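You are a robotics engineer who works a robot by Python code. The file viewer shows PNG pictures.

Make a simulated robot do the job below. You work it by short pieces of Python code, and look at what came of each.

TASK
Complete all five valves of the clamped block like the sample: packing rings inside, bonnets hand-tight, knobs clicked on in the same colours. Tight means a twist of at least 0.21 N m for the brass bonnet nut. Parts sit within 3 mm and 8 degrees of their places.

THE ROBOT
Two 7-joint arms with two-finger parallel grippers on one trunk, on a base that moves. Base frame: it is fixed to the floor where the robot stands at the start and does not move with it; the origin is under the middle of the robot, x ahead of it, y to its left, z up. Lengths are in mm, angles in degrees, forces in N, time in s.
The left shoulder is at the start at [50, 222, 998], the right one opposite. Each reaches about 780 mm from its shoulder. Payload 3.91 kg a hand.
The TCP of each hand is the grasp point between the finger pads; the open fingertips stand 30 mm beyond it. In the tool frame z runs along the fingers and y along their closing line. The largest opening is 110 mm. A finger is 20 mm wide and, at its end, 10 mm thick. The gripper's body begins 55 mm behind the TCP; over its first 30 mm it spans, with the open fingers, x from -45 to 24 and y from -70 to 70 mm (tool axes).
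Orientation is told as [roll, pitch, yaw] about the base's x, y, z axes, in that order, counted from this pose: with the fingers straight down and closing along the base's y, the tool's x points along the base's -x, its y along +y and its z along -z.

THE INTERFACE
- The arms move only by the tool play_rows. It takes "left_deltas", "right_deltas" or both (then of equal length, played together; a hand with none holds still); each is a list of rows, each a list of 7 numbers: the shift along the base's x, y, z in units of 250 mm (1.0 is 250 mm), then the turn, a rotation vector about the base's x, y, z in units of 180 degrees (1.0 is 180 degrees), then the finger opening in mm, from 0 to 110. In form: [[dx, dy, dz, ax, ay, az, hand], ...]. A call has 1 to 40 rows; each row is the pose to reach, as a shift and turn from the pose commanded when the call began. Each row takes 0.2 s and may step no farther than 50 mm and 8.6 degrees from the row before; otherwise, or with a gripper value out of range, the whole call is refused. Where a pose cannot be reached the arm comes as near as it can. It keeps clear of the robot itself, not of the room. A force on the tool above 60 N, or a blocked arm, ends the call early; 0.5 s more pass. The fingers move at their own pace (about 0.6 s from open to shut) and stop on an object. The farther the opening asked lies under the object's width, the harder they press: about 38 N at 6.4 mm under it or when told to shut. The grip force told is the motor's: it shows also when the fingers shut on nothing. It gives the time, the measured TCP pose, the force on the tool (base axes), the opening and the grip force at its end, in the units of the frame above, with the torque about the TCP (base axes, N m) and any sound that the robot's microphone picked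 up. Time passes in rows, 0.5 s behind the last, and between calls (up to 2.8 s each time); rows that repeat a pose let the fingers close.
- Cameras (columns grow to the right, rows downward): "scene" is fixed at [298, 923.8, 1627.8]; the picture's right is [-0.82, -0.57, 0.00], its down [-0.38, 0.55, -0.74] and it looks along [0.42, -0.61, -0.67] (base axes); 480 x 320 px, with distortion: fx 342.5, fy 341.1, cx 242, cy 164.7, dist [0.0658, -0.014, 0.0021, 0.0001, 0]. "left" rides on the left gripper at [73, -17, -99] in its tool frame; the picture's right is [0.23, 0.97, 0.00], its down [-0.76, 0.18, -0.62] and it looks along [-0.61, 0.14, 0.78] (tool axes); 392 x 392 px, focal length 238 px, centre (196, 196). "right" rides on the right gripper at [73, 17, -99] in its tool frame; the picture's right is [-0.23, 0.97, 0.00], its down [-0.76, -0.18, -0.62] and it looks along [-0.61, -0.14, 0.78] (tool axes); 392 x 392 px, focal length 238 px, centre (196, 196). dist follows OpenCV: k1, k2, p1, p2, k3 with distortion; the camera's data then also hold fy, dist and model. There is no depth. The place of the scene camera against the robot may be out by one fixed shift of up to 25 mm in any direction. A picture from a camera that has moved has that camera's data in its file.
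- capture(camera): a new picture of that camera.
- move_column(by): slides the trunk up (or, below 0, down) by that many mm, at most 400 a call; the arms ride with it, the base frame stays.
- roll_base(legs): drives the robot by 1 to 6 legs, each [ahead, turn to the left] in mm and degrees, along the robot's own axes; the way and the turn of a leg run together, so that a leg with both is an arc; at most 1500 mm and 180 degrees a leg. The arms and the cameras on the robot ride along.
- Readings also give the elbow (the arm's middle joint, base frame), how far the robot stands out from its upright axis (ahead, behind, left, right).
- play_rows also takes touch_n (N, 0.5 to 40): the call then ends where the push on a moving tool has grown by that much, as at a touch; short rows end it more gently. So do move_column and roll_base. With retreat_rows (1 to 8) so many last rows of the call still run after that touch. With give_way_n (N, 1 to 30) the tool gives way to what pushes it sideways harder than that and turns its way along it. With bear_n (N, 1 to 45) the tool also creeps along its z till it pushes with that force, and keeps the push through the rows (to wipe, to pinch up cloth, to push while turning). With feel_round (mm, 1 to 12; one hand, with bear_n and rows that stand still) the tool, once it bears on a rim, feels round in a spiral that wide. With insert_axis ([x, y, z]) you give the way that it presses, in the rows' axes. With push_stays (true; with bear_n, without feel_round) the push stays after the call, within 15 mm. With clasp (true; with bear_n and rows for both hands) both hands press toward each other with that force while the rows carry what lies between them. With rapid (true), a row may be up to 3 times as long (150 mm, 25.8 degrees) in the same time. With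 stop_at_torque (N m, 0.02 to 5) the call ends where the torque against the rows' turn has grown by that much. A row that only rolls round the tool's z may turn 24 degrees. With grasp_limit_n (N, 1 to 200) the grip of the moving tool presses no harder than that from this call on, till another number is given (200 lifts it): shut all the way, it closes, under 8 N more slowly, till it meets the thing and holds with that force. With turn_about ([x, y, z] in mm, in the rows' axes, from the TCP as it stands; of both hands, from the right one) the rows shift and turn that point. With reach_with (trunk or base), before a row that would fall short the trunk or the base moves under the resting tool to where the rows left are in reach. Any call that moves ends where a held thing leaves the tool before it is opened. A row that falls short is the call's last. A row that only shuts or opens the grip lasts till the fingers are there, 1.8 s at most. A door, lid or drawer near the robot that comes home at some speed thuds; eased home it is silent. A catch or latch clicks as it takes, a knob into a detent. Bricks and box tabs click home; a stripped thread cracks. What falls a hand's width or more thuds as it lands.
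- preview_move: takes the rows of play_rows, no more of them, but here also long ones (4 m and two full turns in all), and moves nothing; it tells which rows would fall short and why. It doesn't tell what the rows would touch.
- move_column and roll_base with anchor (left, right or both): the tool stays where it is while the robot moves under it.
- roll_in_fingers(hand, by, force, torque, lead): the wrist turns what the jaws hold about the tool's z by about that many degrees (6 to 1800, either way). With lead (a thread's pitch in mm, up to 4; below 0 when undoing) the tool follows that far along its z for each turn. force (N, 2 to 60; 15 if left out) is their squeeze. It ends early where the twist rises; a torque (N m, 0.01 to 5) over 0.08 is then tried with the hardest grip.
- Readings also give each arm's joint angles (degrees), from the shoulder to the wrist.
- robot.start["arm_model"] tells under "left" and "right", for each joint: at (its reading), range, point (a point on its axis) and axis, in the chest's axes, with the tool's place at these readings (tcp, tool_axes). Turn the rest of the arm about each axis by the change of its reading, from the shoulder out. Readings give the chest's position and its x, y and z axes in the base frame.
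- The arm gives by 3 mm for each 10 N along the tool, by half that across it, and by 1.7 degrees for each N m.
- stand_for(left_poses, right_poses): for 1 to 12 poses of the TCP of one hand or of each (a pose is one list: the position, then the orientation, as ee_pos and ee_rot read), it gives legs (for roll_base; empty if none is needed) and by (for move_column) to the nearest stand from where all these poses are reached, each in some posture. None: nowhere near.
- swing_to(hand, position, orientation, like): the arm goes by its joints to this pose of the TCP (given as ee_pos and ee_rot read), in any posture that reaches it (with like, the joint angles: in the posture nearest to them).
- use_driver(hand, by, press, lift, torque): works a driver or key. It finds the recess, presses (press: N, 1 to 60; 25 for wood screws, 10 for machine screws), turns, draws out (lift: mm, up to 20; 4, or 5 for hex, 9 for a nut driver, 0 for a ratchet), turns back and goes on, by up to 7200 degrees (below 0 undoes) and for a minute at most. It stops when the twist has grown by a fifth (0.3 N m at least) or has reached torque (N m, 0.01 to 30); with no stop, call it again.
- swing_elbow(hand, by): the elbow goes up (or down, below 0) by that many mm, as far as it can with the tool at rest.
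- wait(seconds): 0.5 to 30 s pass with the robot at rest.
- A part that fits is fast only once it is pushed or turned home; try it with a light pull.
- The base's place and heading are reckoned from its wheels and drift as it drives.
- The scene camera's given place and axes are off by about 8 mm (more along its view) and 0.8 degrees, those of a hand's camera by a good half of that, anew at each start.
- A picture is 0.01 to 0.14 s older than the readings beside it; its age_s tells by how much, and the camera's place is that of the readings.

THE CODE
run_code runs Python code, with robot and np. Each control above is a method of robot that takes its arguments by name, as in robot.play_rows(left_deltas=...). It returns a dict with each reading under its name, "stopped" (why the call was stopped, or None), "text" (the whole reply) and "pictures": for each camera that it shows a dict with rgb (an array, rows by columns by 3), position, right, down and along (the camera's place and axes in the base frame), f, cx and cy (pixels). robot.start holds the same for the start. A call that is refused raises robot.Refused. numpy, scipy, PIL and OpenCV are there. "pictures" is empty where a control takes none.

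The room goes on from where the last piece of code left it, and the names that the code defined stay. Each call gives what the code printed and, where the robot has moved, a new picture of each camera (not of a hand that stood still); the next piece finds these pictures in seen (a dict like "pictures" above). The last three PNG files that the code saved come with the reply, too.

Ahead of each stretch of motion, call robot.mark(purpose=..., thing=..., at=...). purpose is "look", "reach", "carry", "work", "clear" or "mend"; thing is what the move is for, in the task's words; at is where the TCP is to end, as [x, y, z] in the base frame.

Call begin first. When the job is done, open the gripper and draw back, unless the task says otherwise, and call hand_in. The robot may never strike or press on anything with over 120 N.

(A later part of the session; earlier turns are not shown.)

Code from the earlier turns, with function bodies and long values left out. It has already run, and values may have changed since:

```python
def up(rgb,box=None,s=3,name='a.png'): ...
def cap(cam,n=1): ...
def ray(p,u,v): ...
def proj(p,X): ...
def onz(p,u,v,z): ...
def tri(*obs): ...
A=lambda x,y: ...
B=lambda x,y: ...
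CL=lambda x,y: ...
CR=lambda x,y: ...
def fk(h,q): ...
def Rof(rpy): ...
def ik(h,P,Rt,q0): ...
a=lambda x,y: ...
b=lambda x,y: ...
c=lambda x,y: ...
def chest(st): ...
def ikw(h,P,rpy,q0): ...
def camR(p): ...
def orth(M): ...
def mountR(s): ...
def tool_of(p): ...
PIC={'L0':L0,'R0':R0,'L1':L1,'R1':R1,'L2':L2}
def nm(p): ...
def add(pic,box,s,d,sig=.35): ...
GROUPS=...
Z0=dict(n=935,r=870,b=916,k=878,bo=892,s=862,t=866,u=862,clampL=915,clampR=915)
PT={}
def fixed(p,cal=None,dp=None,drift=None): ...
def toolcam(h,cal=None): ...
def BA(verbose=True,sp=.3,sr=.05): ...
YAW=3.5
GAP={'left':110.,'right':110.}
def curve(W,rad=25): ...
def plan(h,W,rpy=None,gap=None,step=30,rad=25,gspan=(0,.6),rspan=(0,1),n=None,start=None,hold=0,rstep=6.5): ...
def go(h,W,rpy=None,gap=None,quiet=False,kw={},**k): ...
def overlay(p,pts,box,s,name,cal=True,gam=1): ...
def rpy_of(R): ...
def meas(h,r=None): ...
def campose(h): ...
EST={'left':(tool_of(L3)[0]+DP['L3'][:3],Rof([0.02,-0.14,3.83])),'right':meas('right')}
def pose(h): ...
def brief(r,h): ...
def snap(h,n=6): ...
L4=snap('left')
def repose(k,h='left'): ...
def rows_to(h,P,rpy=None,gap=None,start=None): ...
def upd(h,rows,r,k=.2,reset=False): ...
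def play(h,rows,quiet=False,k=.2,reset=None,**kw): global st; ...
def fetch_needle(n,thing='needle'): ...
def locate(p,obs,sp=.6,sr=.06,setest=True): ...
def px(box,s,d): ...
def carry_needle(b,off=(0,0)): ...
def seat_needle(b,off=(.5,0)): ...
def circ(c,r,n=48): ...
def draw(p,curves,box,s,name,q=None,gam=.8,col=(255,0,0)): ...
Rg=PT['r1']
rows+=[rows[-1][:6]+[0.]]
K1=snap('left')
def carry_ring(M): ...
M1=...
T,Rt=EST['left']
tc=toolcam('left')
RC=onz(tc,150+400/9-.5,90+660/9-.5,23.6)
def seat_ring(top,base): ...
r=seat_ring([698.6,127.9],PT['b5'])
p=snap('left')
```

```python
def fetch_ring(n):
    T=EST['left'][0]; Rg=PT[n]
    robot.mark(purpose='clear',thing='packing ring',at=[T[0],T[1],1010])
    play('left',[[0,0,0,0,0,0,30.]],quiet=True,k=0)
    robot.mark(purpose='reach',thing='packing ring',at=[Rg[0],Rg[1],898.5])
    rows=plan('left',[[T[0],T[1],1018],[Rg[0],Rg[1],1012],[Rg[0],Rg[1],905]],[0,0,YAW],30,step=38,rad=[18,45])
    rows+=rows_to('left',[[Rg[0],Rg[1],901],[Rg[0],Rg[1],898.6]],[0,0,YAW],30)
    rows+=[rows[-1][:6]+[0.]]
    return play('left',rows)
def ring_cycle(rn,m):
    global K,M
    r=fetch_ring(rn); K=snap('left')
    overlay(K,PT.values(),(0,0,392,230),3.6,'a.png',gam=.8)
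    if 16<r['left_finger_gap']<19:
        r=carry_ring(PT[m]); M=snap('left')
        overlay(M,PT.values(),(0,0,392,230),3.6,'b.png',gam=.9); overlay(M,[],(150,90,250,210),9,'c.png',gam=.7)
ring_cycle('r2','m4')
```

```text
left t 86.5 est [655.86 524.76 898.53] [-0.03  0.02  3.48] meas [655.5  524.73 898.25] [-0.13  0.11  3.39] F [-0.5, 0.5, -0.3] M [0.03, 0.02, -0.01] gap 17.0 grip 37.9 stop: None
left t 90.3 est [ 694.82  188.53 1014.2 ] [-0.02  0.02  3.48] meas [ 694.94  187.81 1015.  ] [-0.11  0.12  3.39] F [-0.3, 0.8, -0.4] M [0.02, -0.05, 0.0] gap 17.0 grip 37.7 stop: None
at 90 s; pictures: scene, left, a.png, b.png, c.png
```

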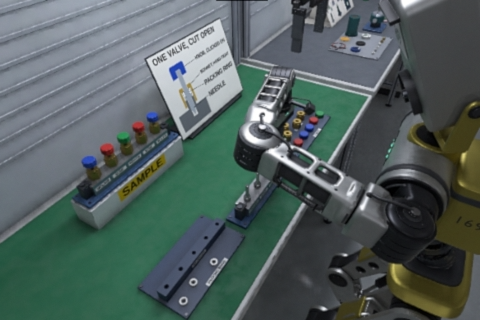

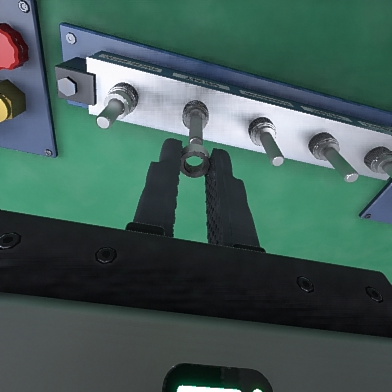

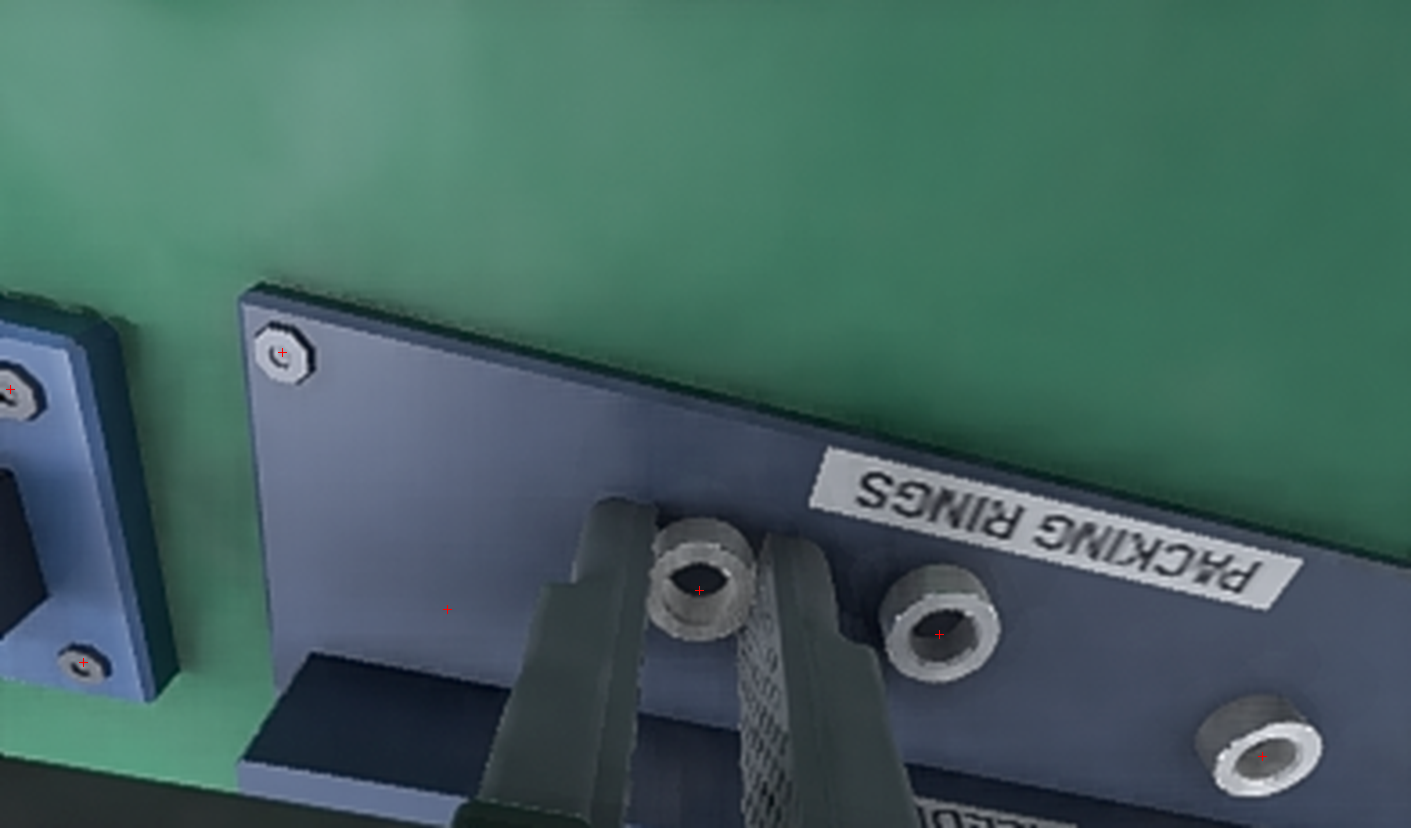

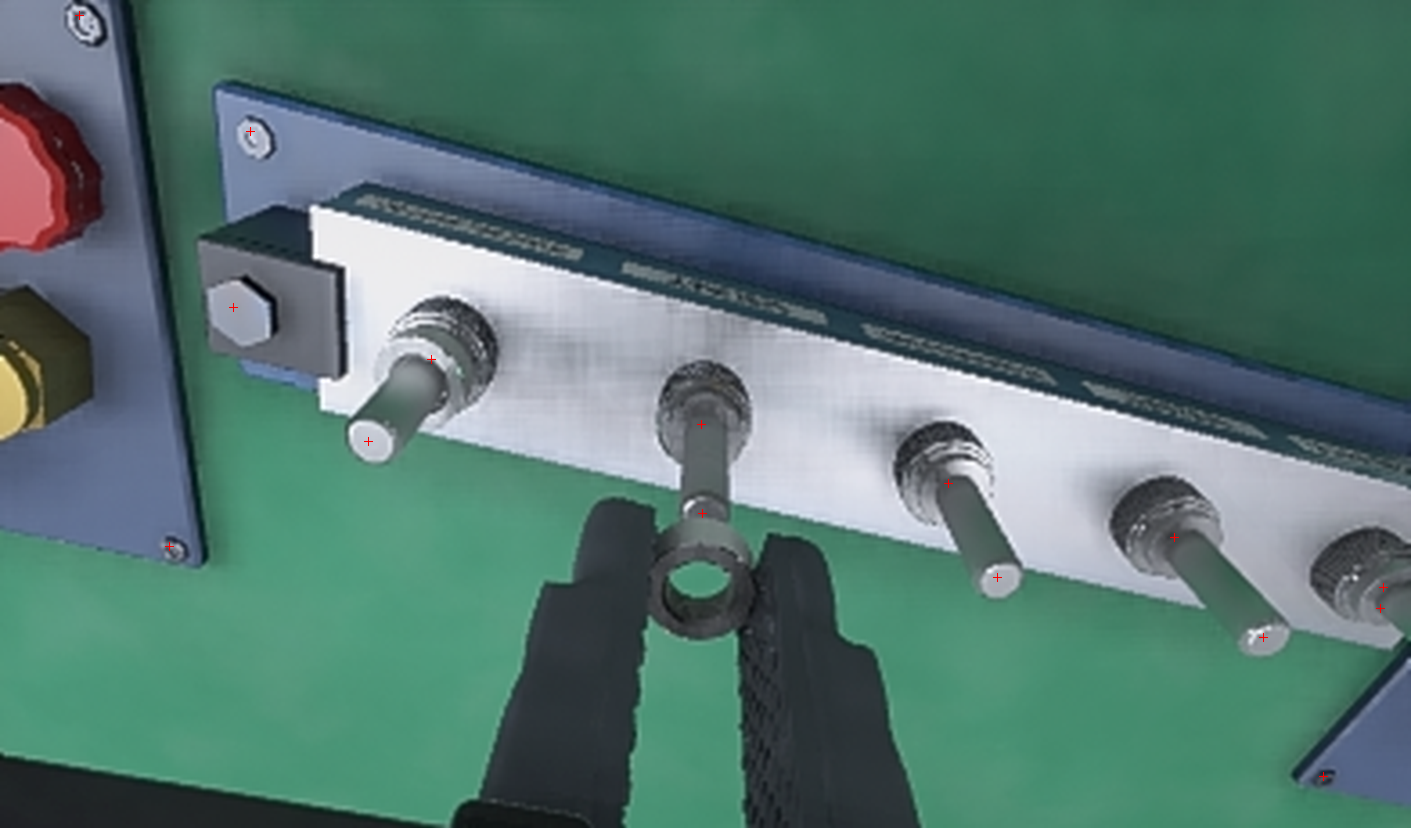

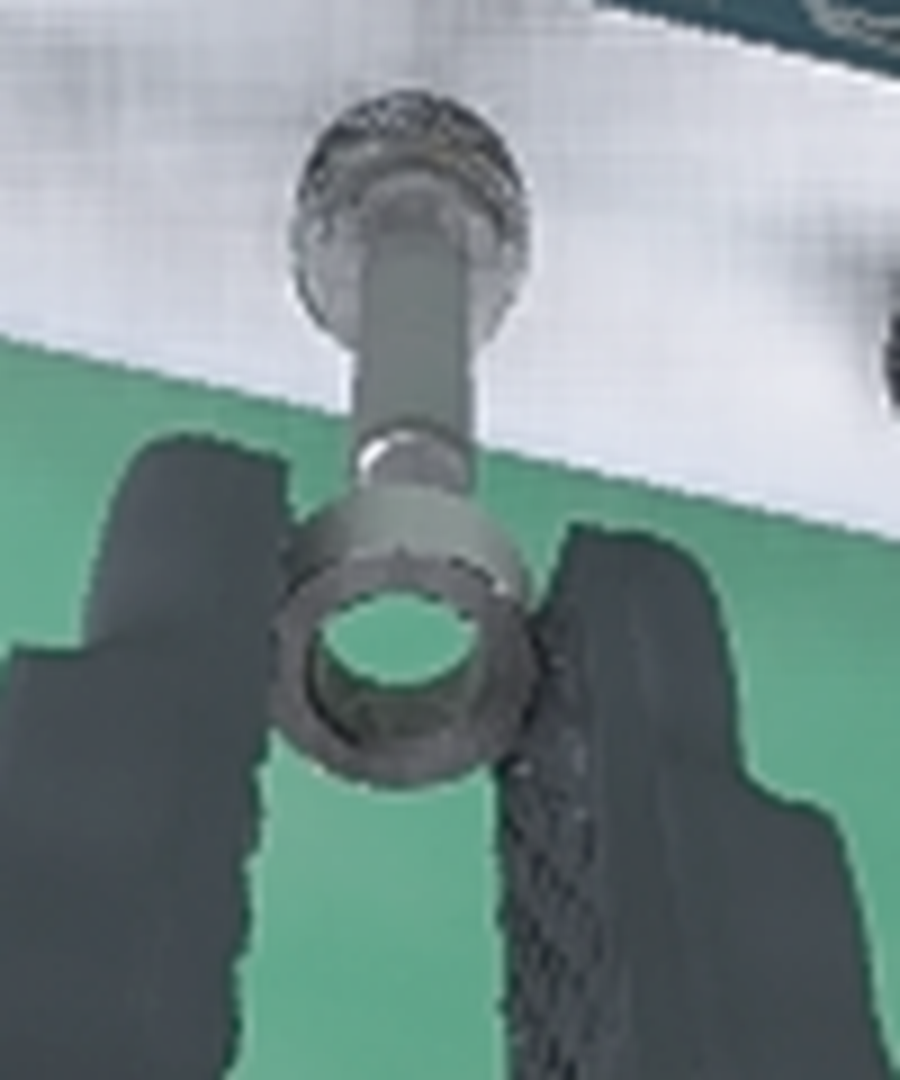

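```python
def ring_place(obs,ringpx,m,b,name,zr=23.5):
    PIC[name]=M; add(name,(0,0),3.6,obs); BA(False,sp=1.,sr=.1); EST['left']=repose(name); T,Rt=EST['left']
    RC=onz(toolcam('left'),150+ringpx[0]/9-.5,90+ringpx[1]/9-.5,zr); off=Rt@np.r_[RC[:2],0]
    print('hand',T,'ring in tool',RC,'needle',PT[m],'port',PT[b])
    r=seat_ring(PT[m]-off,PT[b]-off); return abs(EST['left'][0][2]-956)<3
ok=ring_place(dict(u1=(85,24),u3=(174,549),t3=(254,138),clampR=(238,312),m3=(1000,580),m2=(1265,639),s2=(1325,777)),(400,673),'m4','b4','M2')
if ok: ring_cycle('r3','m3')
```

```text
hand [ 694.27  187.86 1014.36] ring in tool [-0.49  0.25 23.5 ] needle [694.84 188.81 962.89] port [694.15 188.04 919.82]
left t 93.9 est [693.98 188.28 955.86] [-0.   -0.04  3.54] meas [694.11 189.15 955.86] [-0.01 -0.22  3.72] F [0.0, -0.7, 0.3] M [0.0, -0.01, -0.01] gap 17.0 grip 37.8 stop: stopped in row 15 (left hand): the force on the tool changed by as much as was asked; the commanded pose now lies on the row's line, as far along as the tool got
left t 99.5 est [652.08 566.2  898.64] [-0.   -0.02  3.55] meas [651.62 567.37 898.81] [-0.01 -0.09  3.74] F [-0.4, -0.1, 0.2] M [0.0, 0.02, 0.0] gap 17.0 grip 37.9 stop: None
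left t 103.2 est [ 690.84  248.65 1014.06] [-0.01 -0.03  3.56] meas [ 691.15  248.87 1014.3 ] [-0.06 -0.13  3.78] F [-0.8, 0.4, 0.1] M [0.01, 0.01, 0.03] gap 17.0 grip 38.2 stop: None
at 103 s; pictures: scene, left, a.png, b.png, c.png
```

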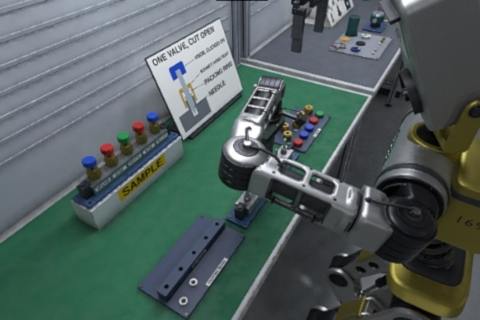

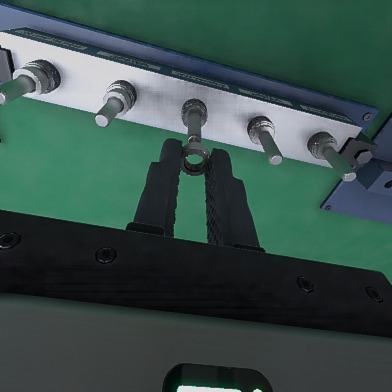

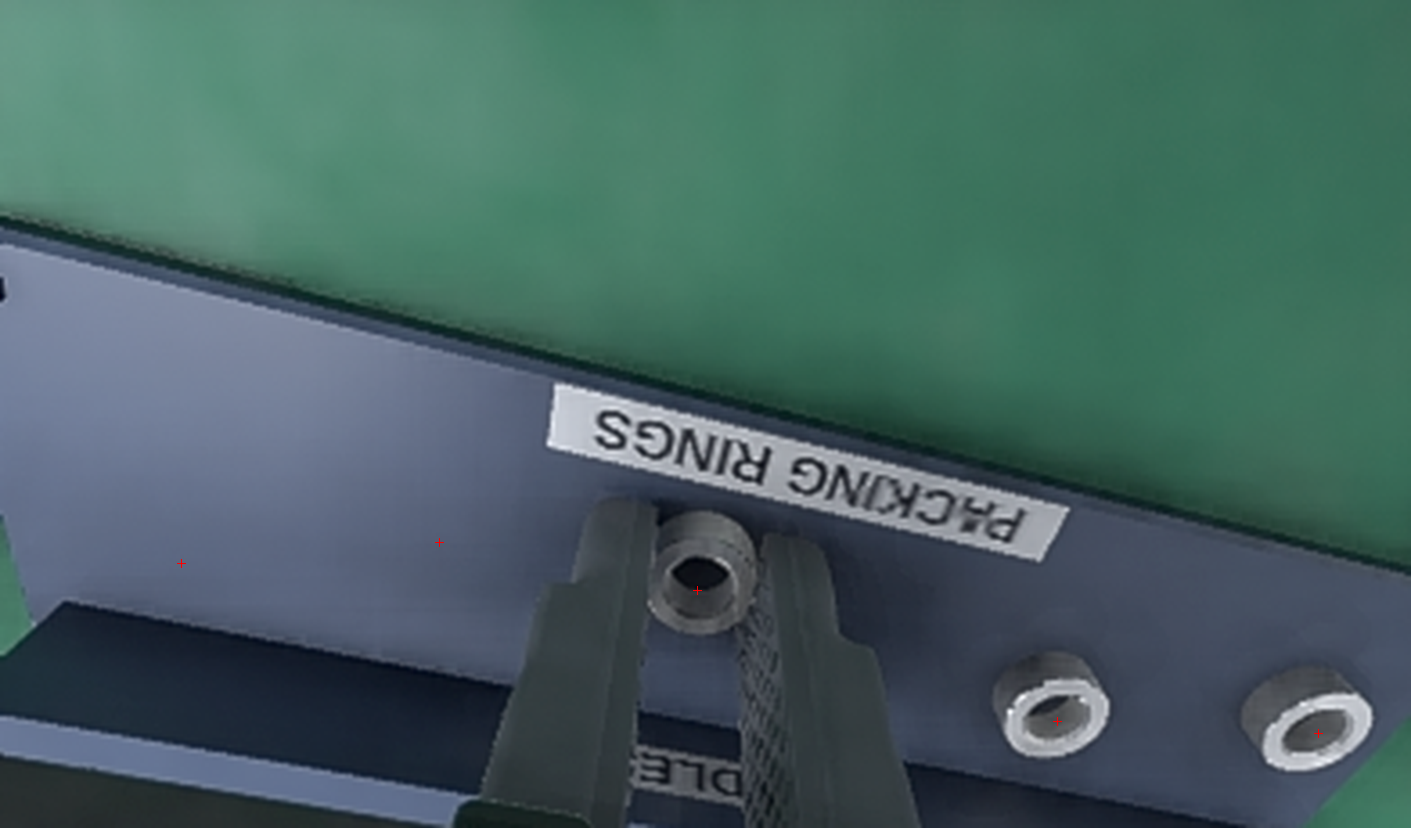

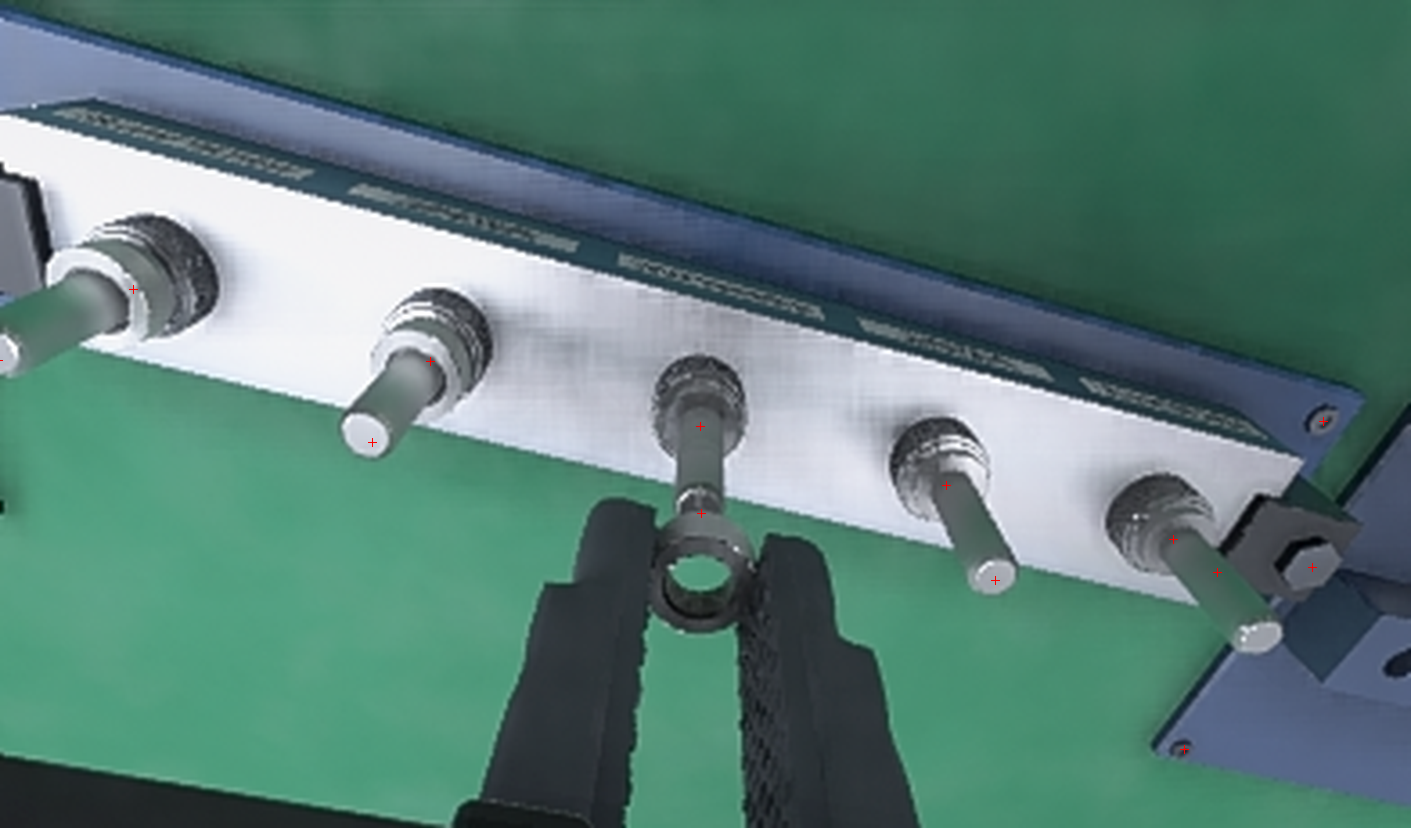

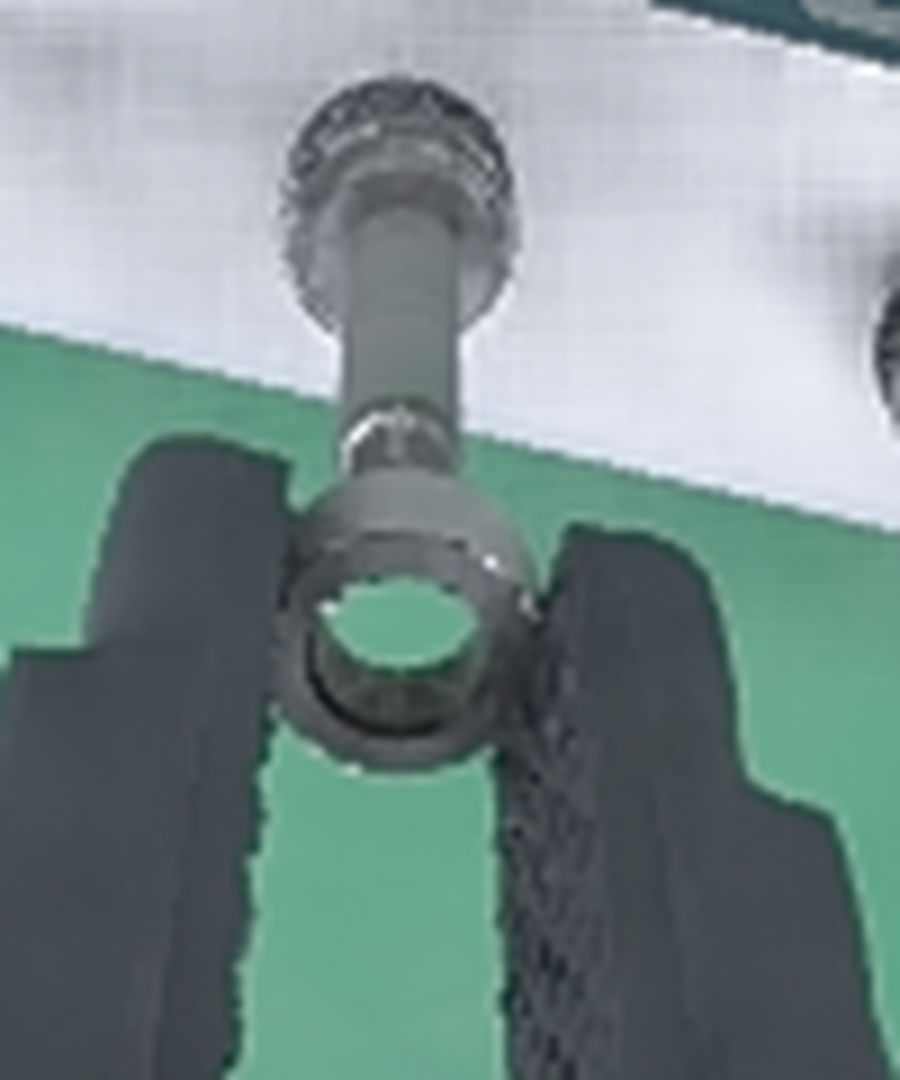

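```python
ok=ring_place(dict(t1=(1322,419),s2=(1182,749),clampL=(1311,567),m2=(992,576),m1=(1260,636),mm4=(365,437),m3=(699,507)),(402,656),'m3','b3','M3',24) if not GROUPS[-1].extend(['mm1','mm2','mm3','mm4','mm5']) and not Z0.update(mm=962.8) else None
if ok: ring_cycle('r4','m2')
```

```text
hand [ 691.33  249.18 1014.4 ] ring in tool [ 0.49  0.16 24.  ] needle [690.62 248.51 962.79] port [690.57 247.86 919.77]
left t 106.7 est [691.22 247.97 956.36] [ 0.02 -0.04  3.44] meas [691.78 247.89 956.36] [ 0.08 -0.18  3.18] F [0.1, 0.5, 0.1] M [0.01, 0.02, 0.03] gap 17.0 grip 37.8 stop: stopped in row 15 (left hand): the force on the tool changed by as much as was asked; the commanded pose now lies on the row's line, as far along as the tool got
   ! off by [-1.51 -2.27  0.95]
left t 112.4 est [659.21 636.24 898.79] [ 0.03 -0.01  3.54] meas [658.01 634.43 899.55] [ 0.15 -0.08  3.7 ] F [-0.4, -0.2, 0.5] M [0.02, 0.01, 0.02] gap 17.5 grip 38.0 stop: None
left t 116.2 est [ 687.11  308.25 1014.24] [ 0.03 -0.    3.54] meas [ 686.21  308.49 1015.19] [ 0.13 -0.02  3.7 ] F [-0.1, -0.4, -0.5] M [-0.01, -0.01, 0.03] gap 17.5 grip 38.6 stop: None
at 116 s; pictures: scene, left, a.png, b.png, c.png
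```

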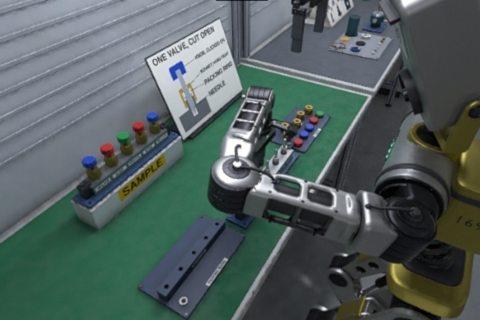

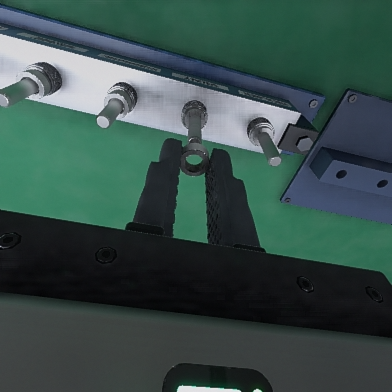

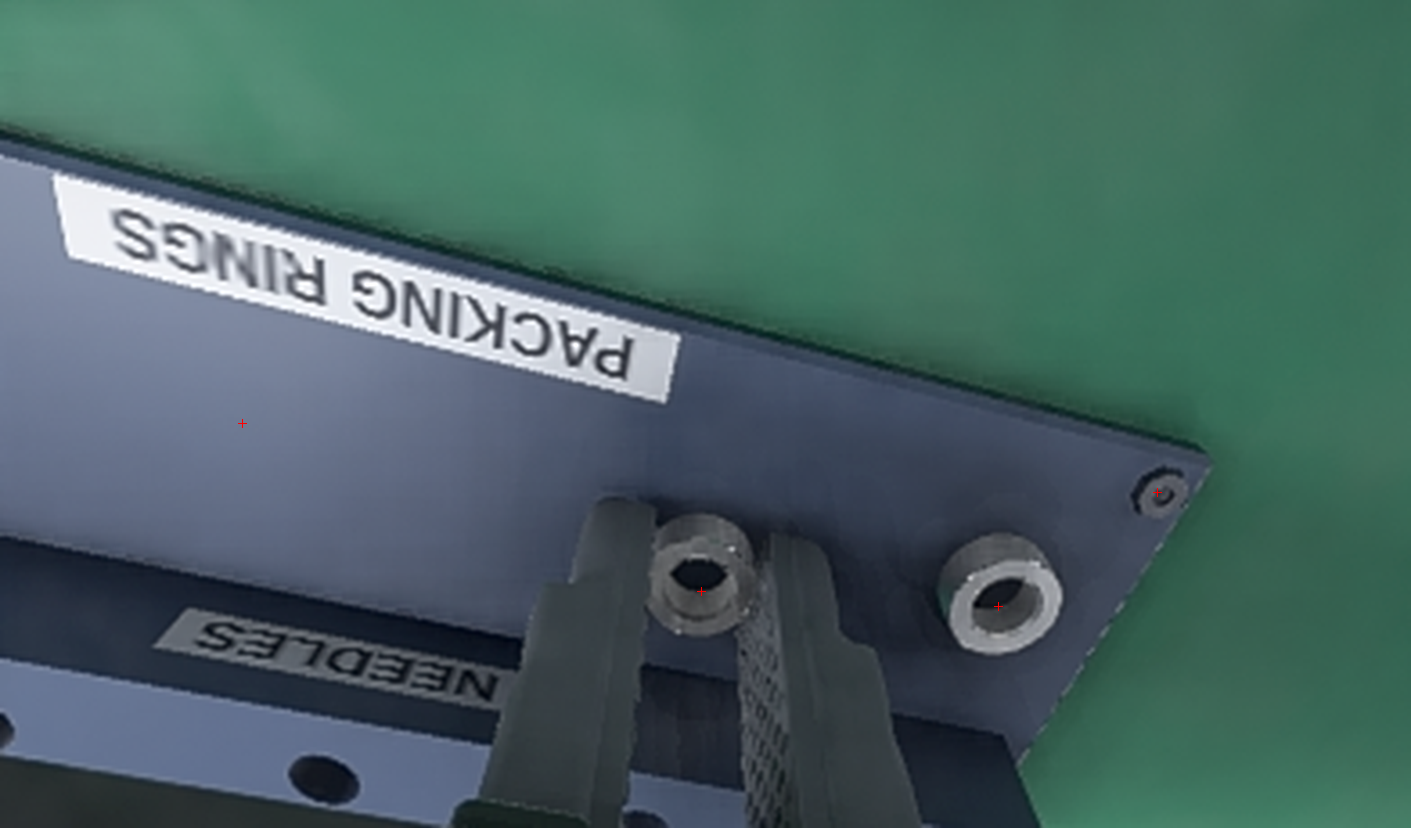

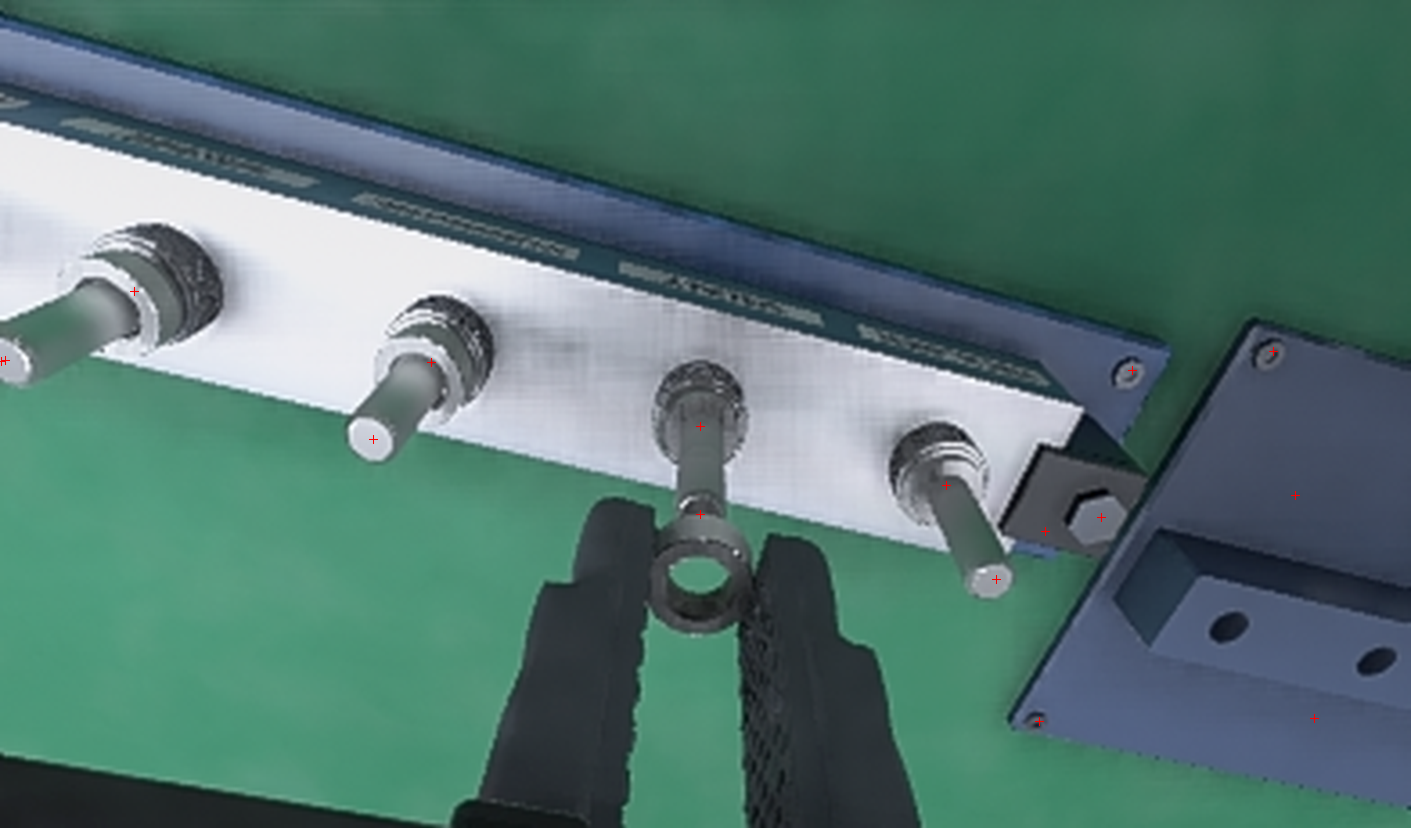

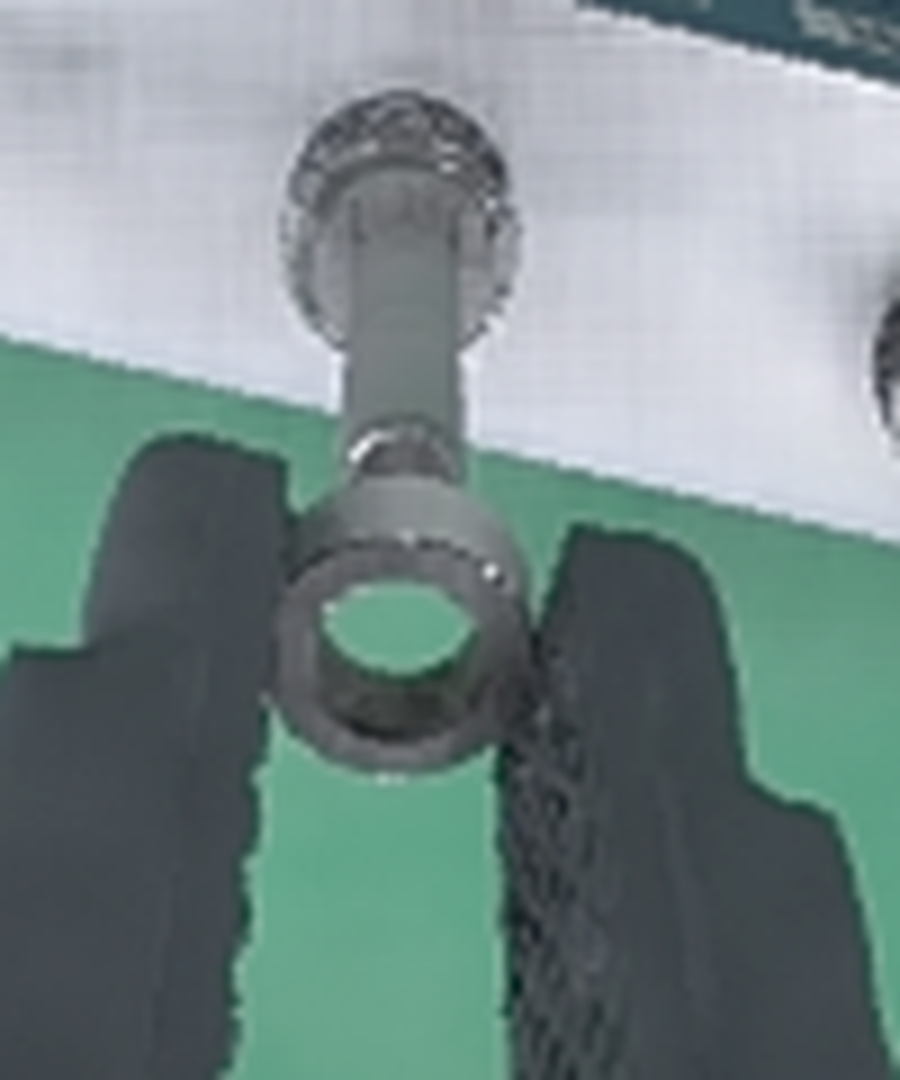

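```python
ok=ring_place(dict(t1=(1129,373),s1=(1269,354),s2=(1036,720),clampL=(1099,517),m1=(991,580),mm3=(371,441),m2=(701,513)),(399,662),'m2','b2','M4',24)
if ok: ring_cycle('r5','m1')
```

```text
hand [ 686.5   308.07 1015.47] ring in tool [ 0.    0.07 24.  ] needle [687.29 308.26 962.74] port [687.05 307.72 919.7 ]
left t 119.7 est [687.21 307.74 958.21] [ 0.01 -0.01  3.44] meas [687.41 307.11 958.21] [ 0.03 -0.05  3.21] F [-0.1, 0.1, -0.2] M [0.0, -0.02, -0.02] gap 17.5 grip 37.8 stop: stopped in row 14 (left hand): the force on the tool changed by as much as was asked; the commanded pose now lies on the row's line, as far along as the tool got
left t 125.5 est [647.93 684.49 898.92] [0.02 0.   3.44] meas [648.1  685.04 900.19] [0.08 0.02 3.21] F [-0.3, -0.1, -0.1] M [-0.01, 0.01, 0.0] gap 17.1 grip 38.4 stop: None
left t 129.3 est [ 683.64  367.86 1013.98] [0.02 0.01 3.45] meas [ 683.27  367.02 1013.92] [0.08 0.04 3.24] F [0.2, 0.0, 0.7] M [0.01, 0.01, 0.03] gap 17.1 grip 37.6 stop: None
at 129 s; pictures: scene, left, a.png, b.png, c.png
```

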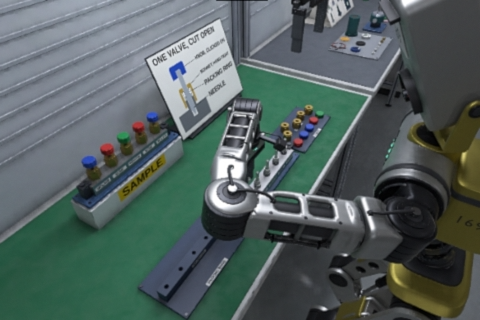

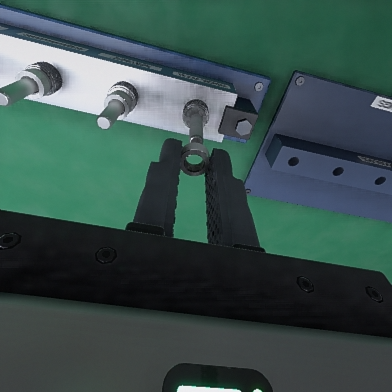

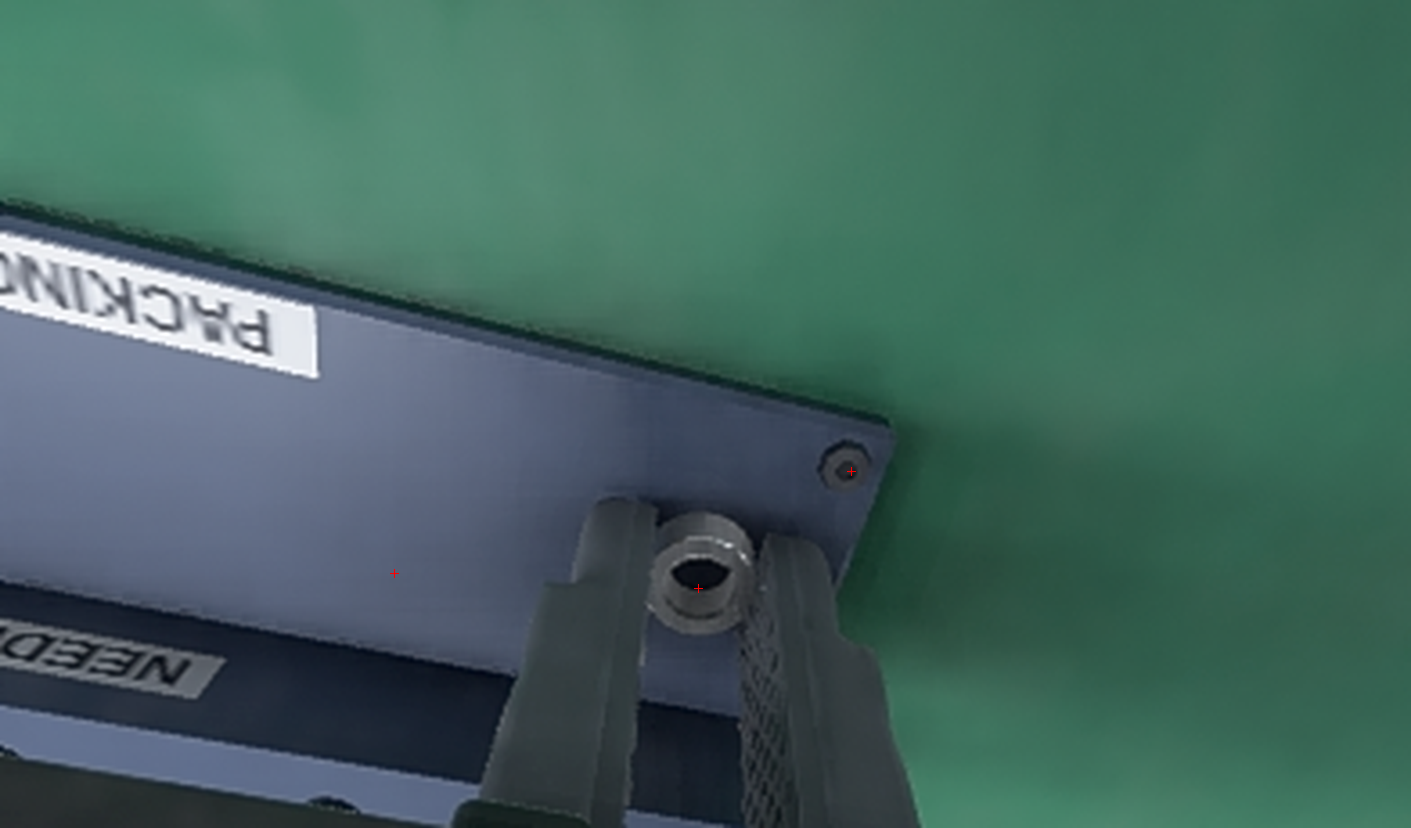

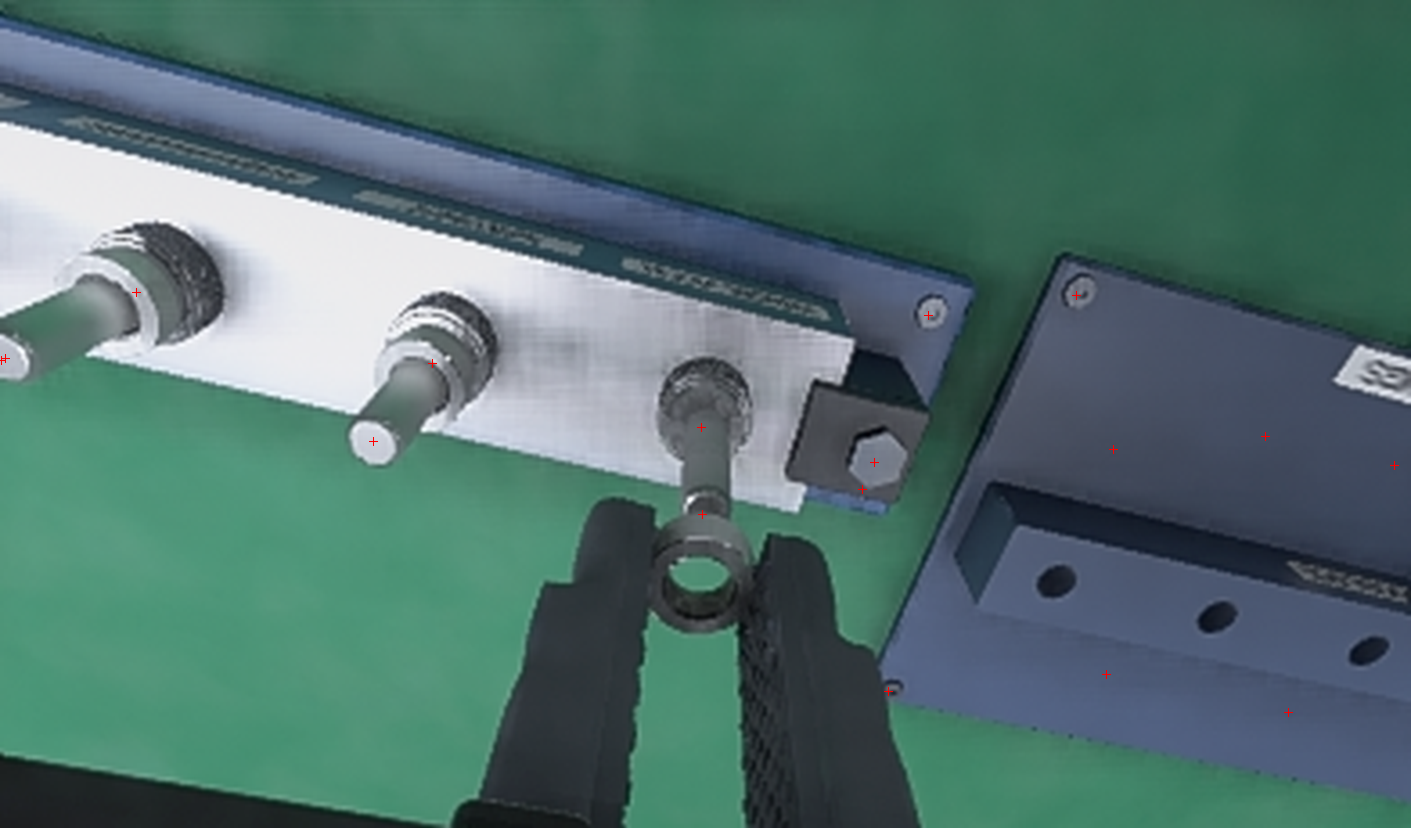

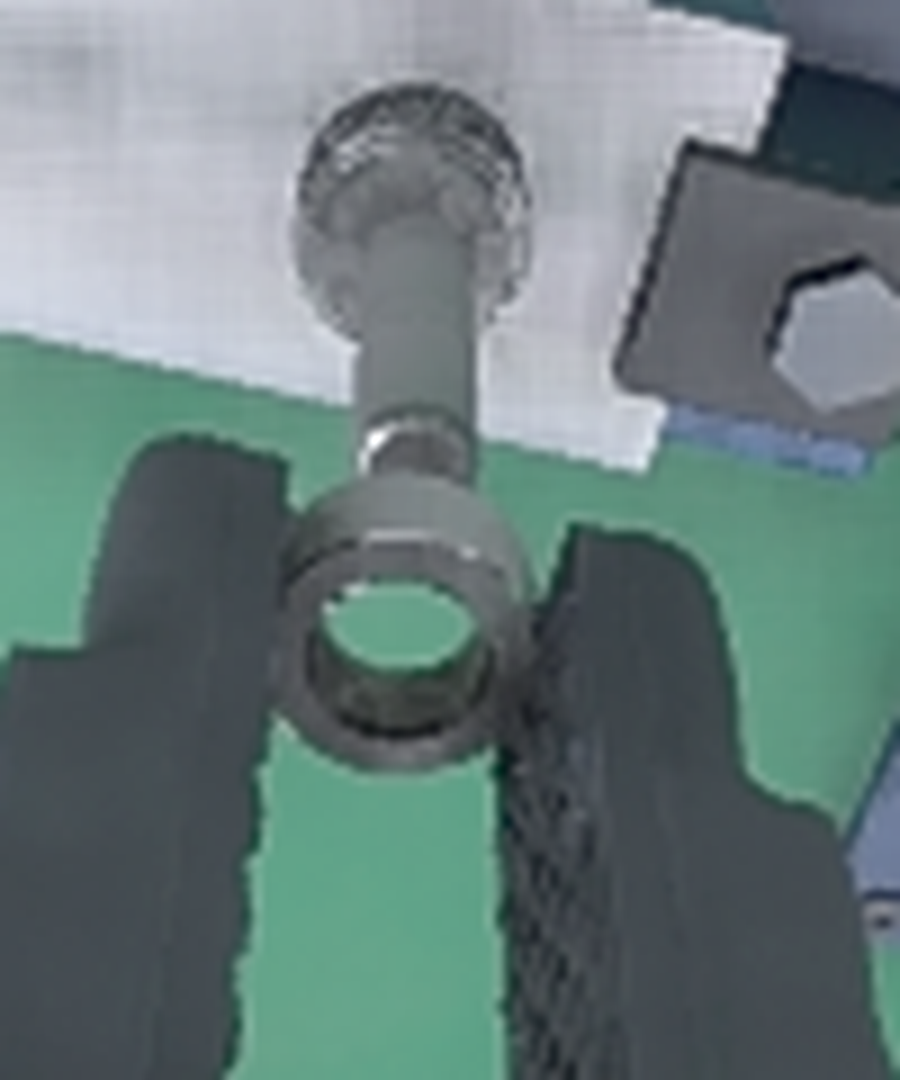

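```python
ok=ring_place(dict(t1=(932,312),s1=(1080,292),clampL=(878,460),mm2=(373,443),m1=(706,510)),(400,658),'m1','b1','M5',24.3)
print(ok)
q=fixed(L4,dp=DP['L4'])
for n,pts in (('bo1',[(483,568),(587,678)]),('bo2',[(185,708),(319,886)])):
    for x,y in pts:
        X=onz(q,x/7-.5,15+y/7-.5,866.6)-PT[n]; print(n,PT[n],np.hypot(*X[:2]),np.degrees(np.arctan2(X[1],X[0])))
def hexl(c,af,a0,h,cap_=2.5):
    R_=af/np.sqrt(3); t=np.radians(a0+60*np.arange(7)); top=np.array(c)+np.c_[R_*np.cos(t),R_*np.sin(t),-cap_+0*t]; bot=top-[0,0,h-cap_]
    return [top,bot,circ(c,af/2-.3),circ(c,5.3)]+[np.array([a,b]) for a,b in zip(top,bot)]
draw(L4,hexl(PT['bo1'],30,52,29)+[circ(PT['k1'],17),circ(PT['k1']-[0,0,15.5],18.5)],(0,35,110,165),9,'a.png',q)
```

```text
hand [ 684.5  367.3 1013.9] ring in tool [ 0.14  0.1  24.3 ] needle [683.61 368.06 962.77] port [683.42 367.61 919.7 ]
left t 132.8 est [683.46 367.8  957.11] [ 0.02 -0.01  3.46] meas [682.73 368.21 957.11] [ 0.1  -0.03  3.28] F [0.3, 0.1, -0.7] M [-0.02, 0.0, 0.05] gap 17.1 grip 37.4 stop: stopped in row 15 (left hand): the force on the tool changed by as much as was asked; the commanded pose now lies on the row's line, as far along as the tool got
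True
bo1 [745.9   10.23 894.82] 17.079635874140475 174.22755205814963
bo1 [745.9   10.23 894.82] 16.42837518024899 109.5371348331246
bo2 [779.29 -29.26 894.82] 17.24607061820701 -178.08933594931605
bo2 [779.29 -29.26 894.82] 16.97646554987505 65.83537696266006
at 133 s; pictures: scene, left, a.png
```

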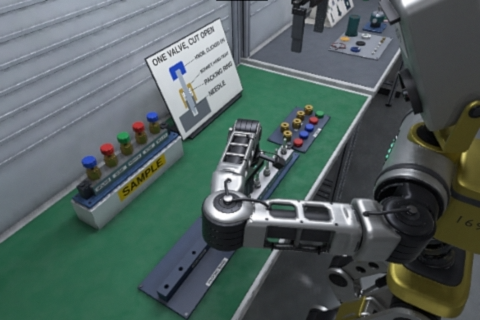

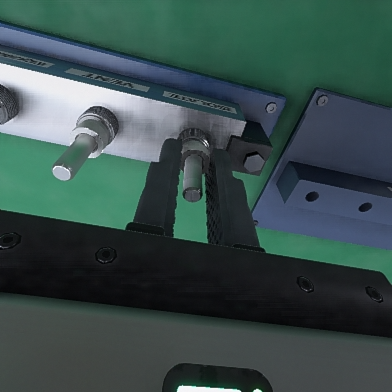

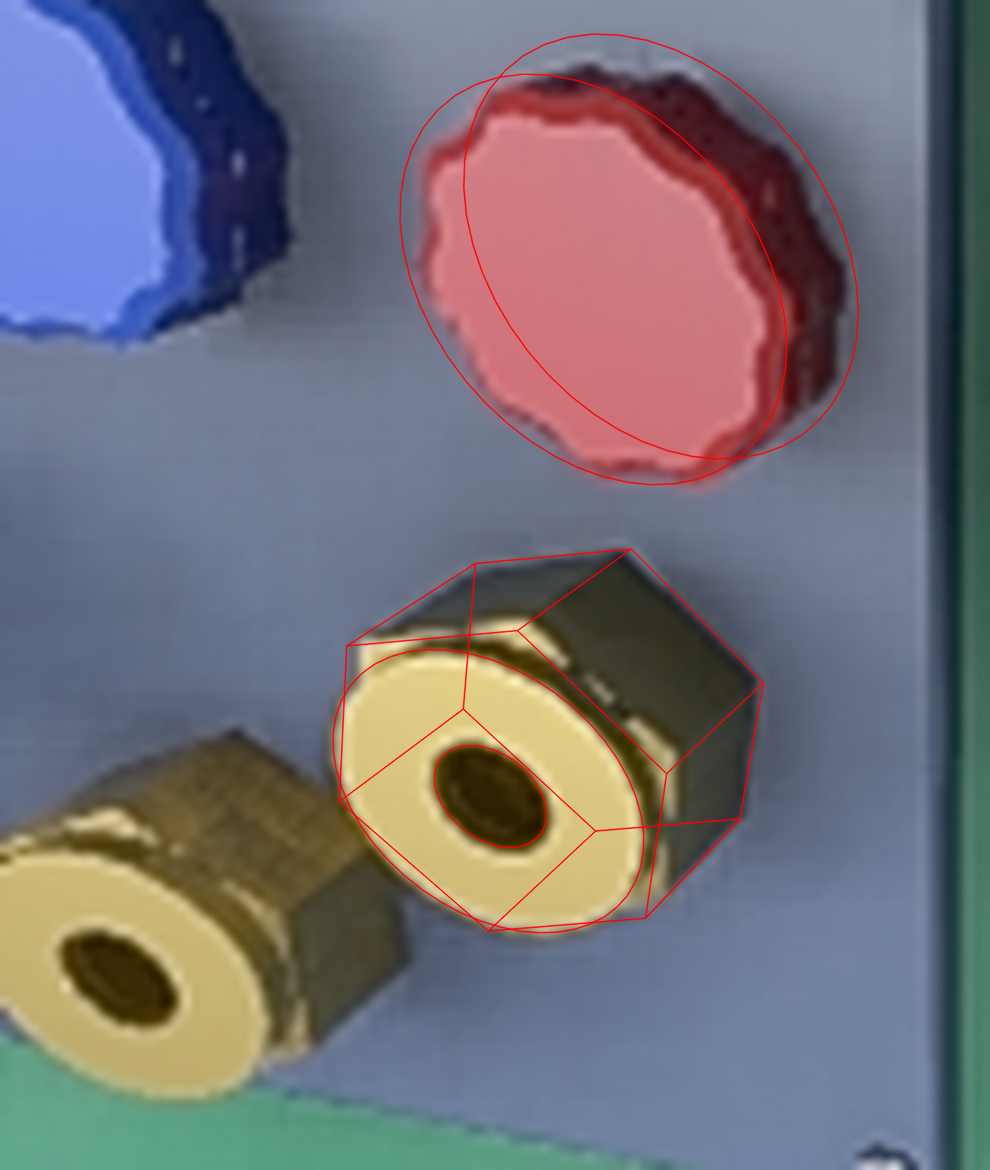

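```python
EST['right']=meas('right')
T=EST['left'][0]; Bo=PT['bo1']
robot.mark(purpose='clear',thing='packing ring',at=[650,640,1040])
play('left',[[0,0,0,0,0,0,30.]],quiet=True,k=0)
rr=plan('right',[[Bo[0],Bo[1],1060],[Bo[0],Bo[1],950]],[0,0,-8],44,step=40,rad=80,gspan=(.2,.8))
lr=plan('left',[[T[0],T[1],1045],[650,640,1045]],[0,0,YAW],None,n=len(rr),rad=35)
print(len(rr),robot.preview_move(left_deltas=lr,right_deltas=rr)['text'])
robot.mark(purpose='reach',thing='bonnet',at=[Bo[0],Bo[1],908])
r=robot.play_rows(left_deltas=lr,right_deltas=rr); st=r; GAP['right']=44; upd('left',lr,r); upd('right',rr,r,k=.6); brief(r,'left'); brief(r,'right'); print(r['right_joint angles'])
R2=snap('right'); overlay(R2,PT.values(),(0,0,392,260),3.6,'a.png',gam=.9)
```

```text
18 every row is in reach
left t 137.4 est [ 649.94  640.05 1045.26] [0.02 0.01 3.45] meas [ 649.69  640.23 1046.28] [0.09 0.03 3.25] F [0.4, 0.5, -1.4] M [-0.02, 0.01, 0.01] gap 29.9 grip 0.1 stop: None
right t 137.4 est [746.52  10.39 949.24] [ 0.1   0.05 -8.11] meas [746.94  10.5  948.73] [ 0.17  0.08 -8.19] F [0.1, 1.3, 0.1] M [0.0, -0.02, -0.01] gap 43.8 grip 0.1 stop: None
[112.3, 48.9, -122.6, 98.5, -77.2, 72.9, -124.6]
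at 137 s; pictures: scene, right, left, a.png
```

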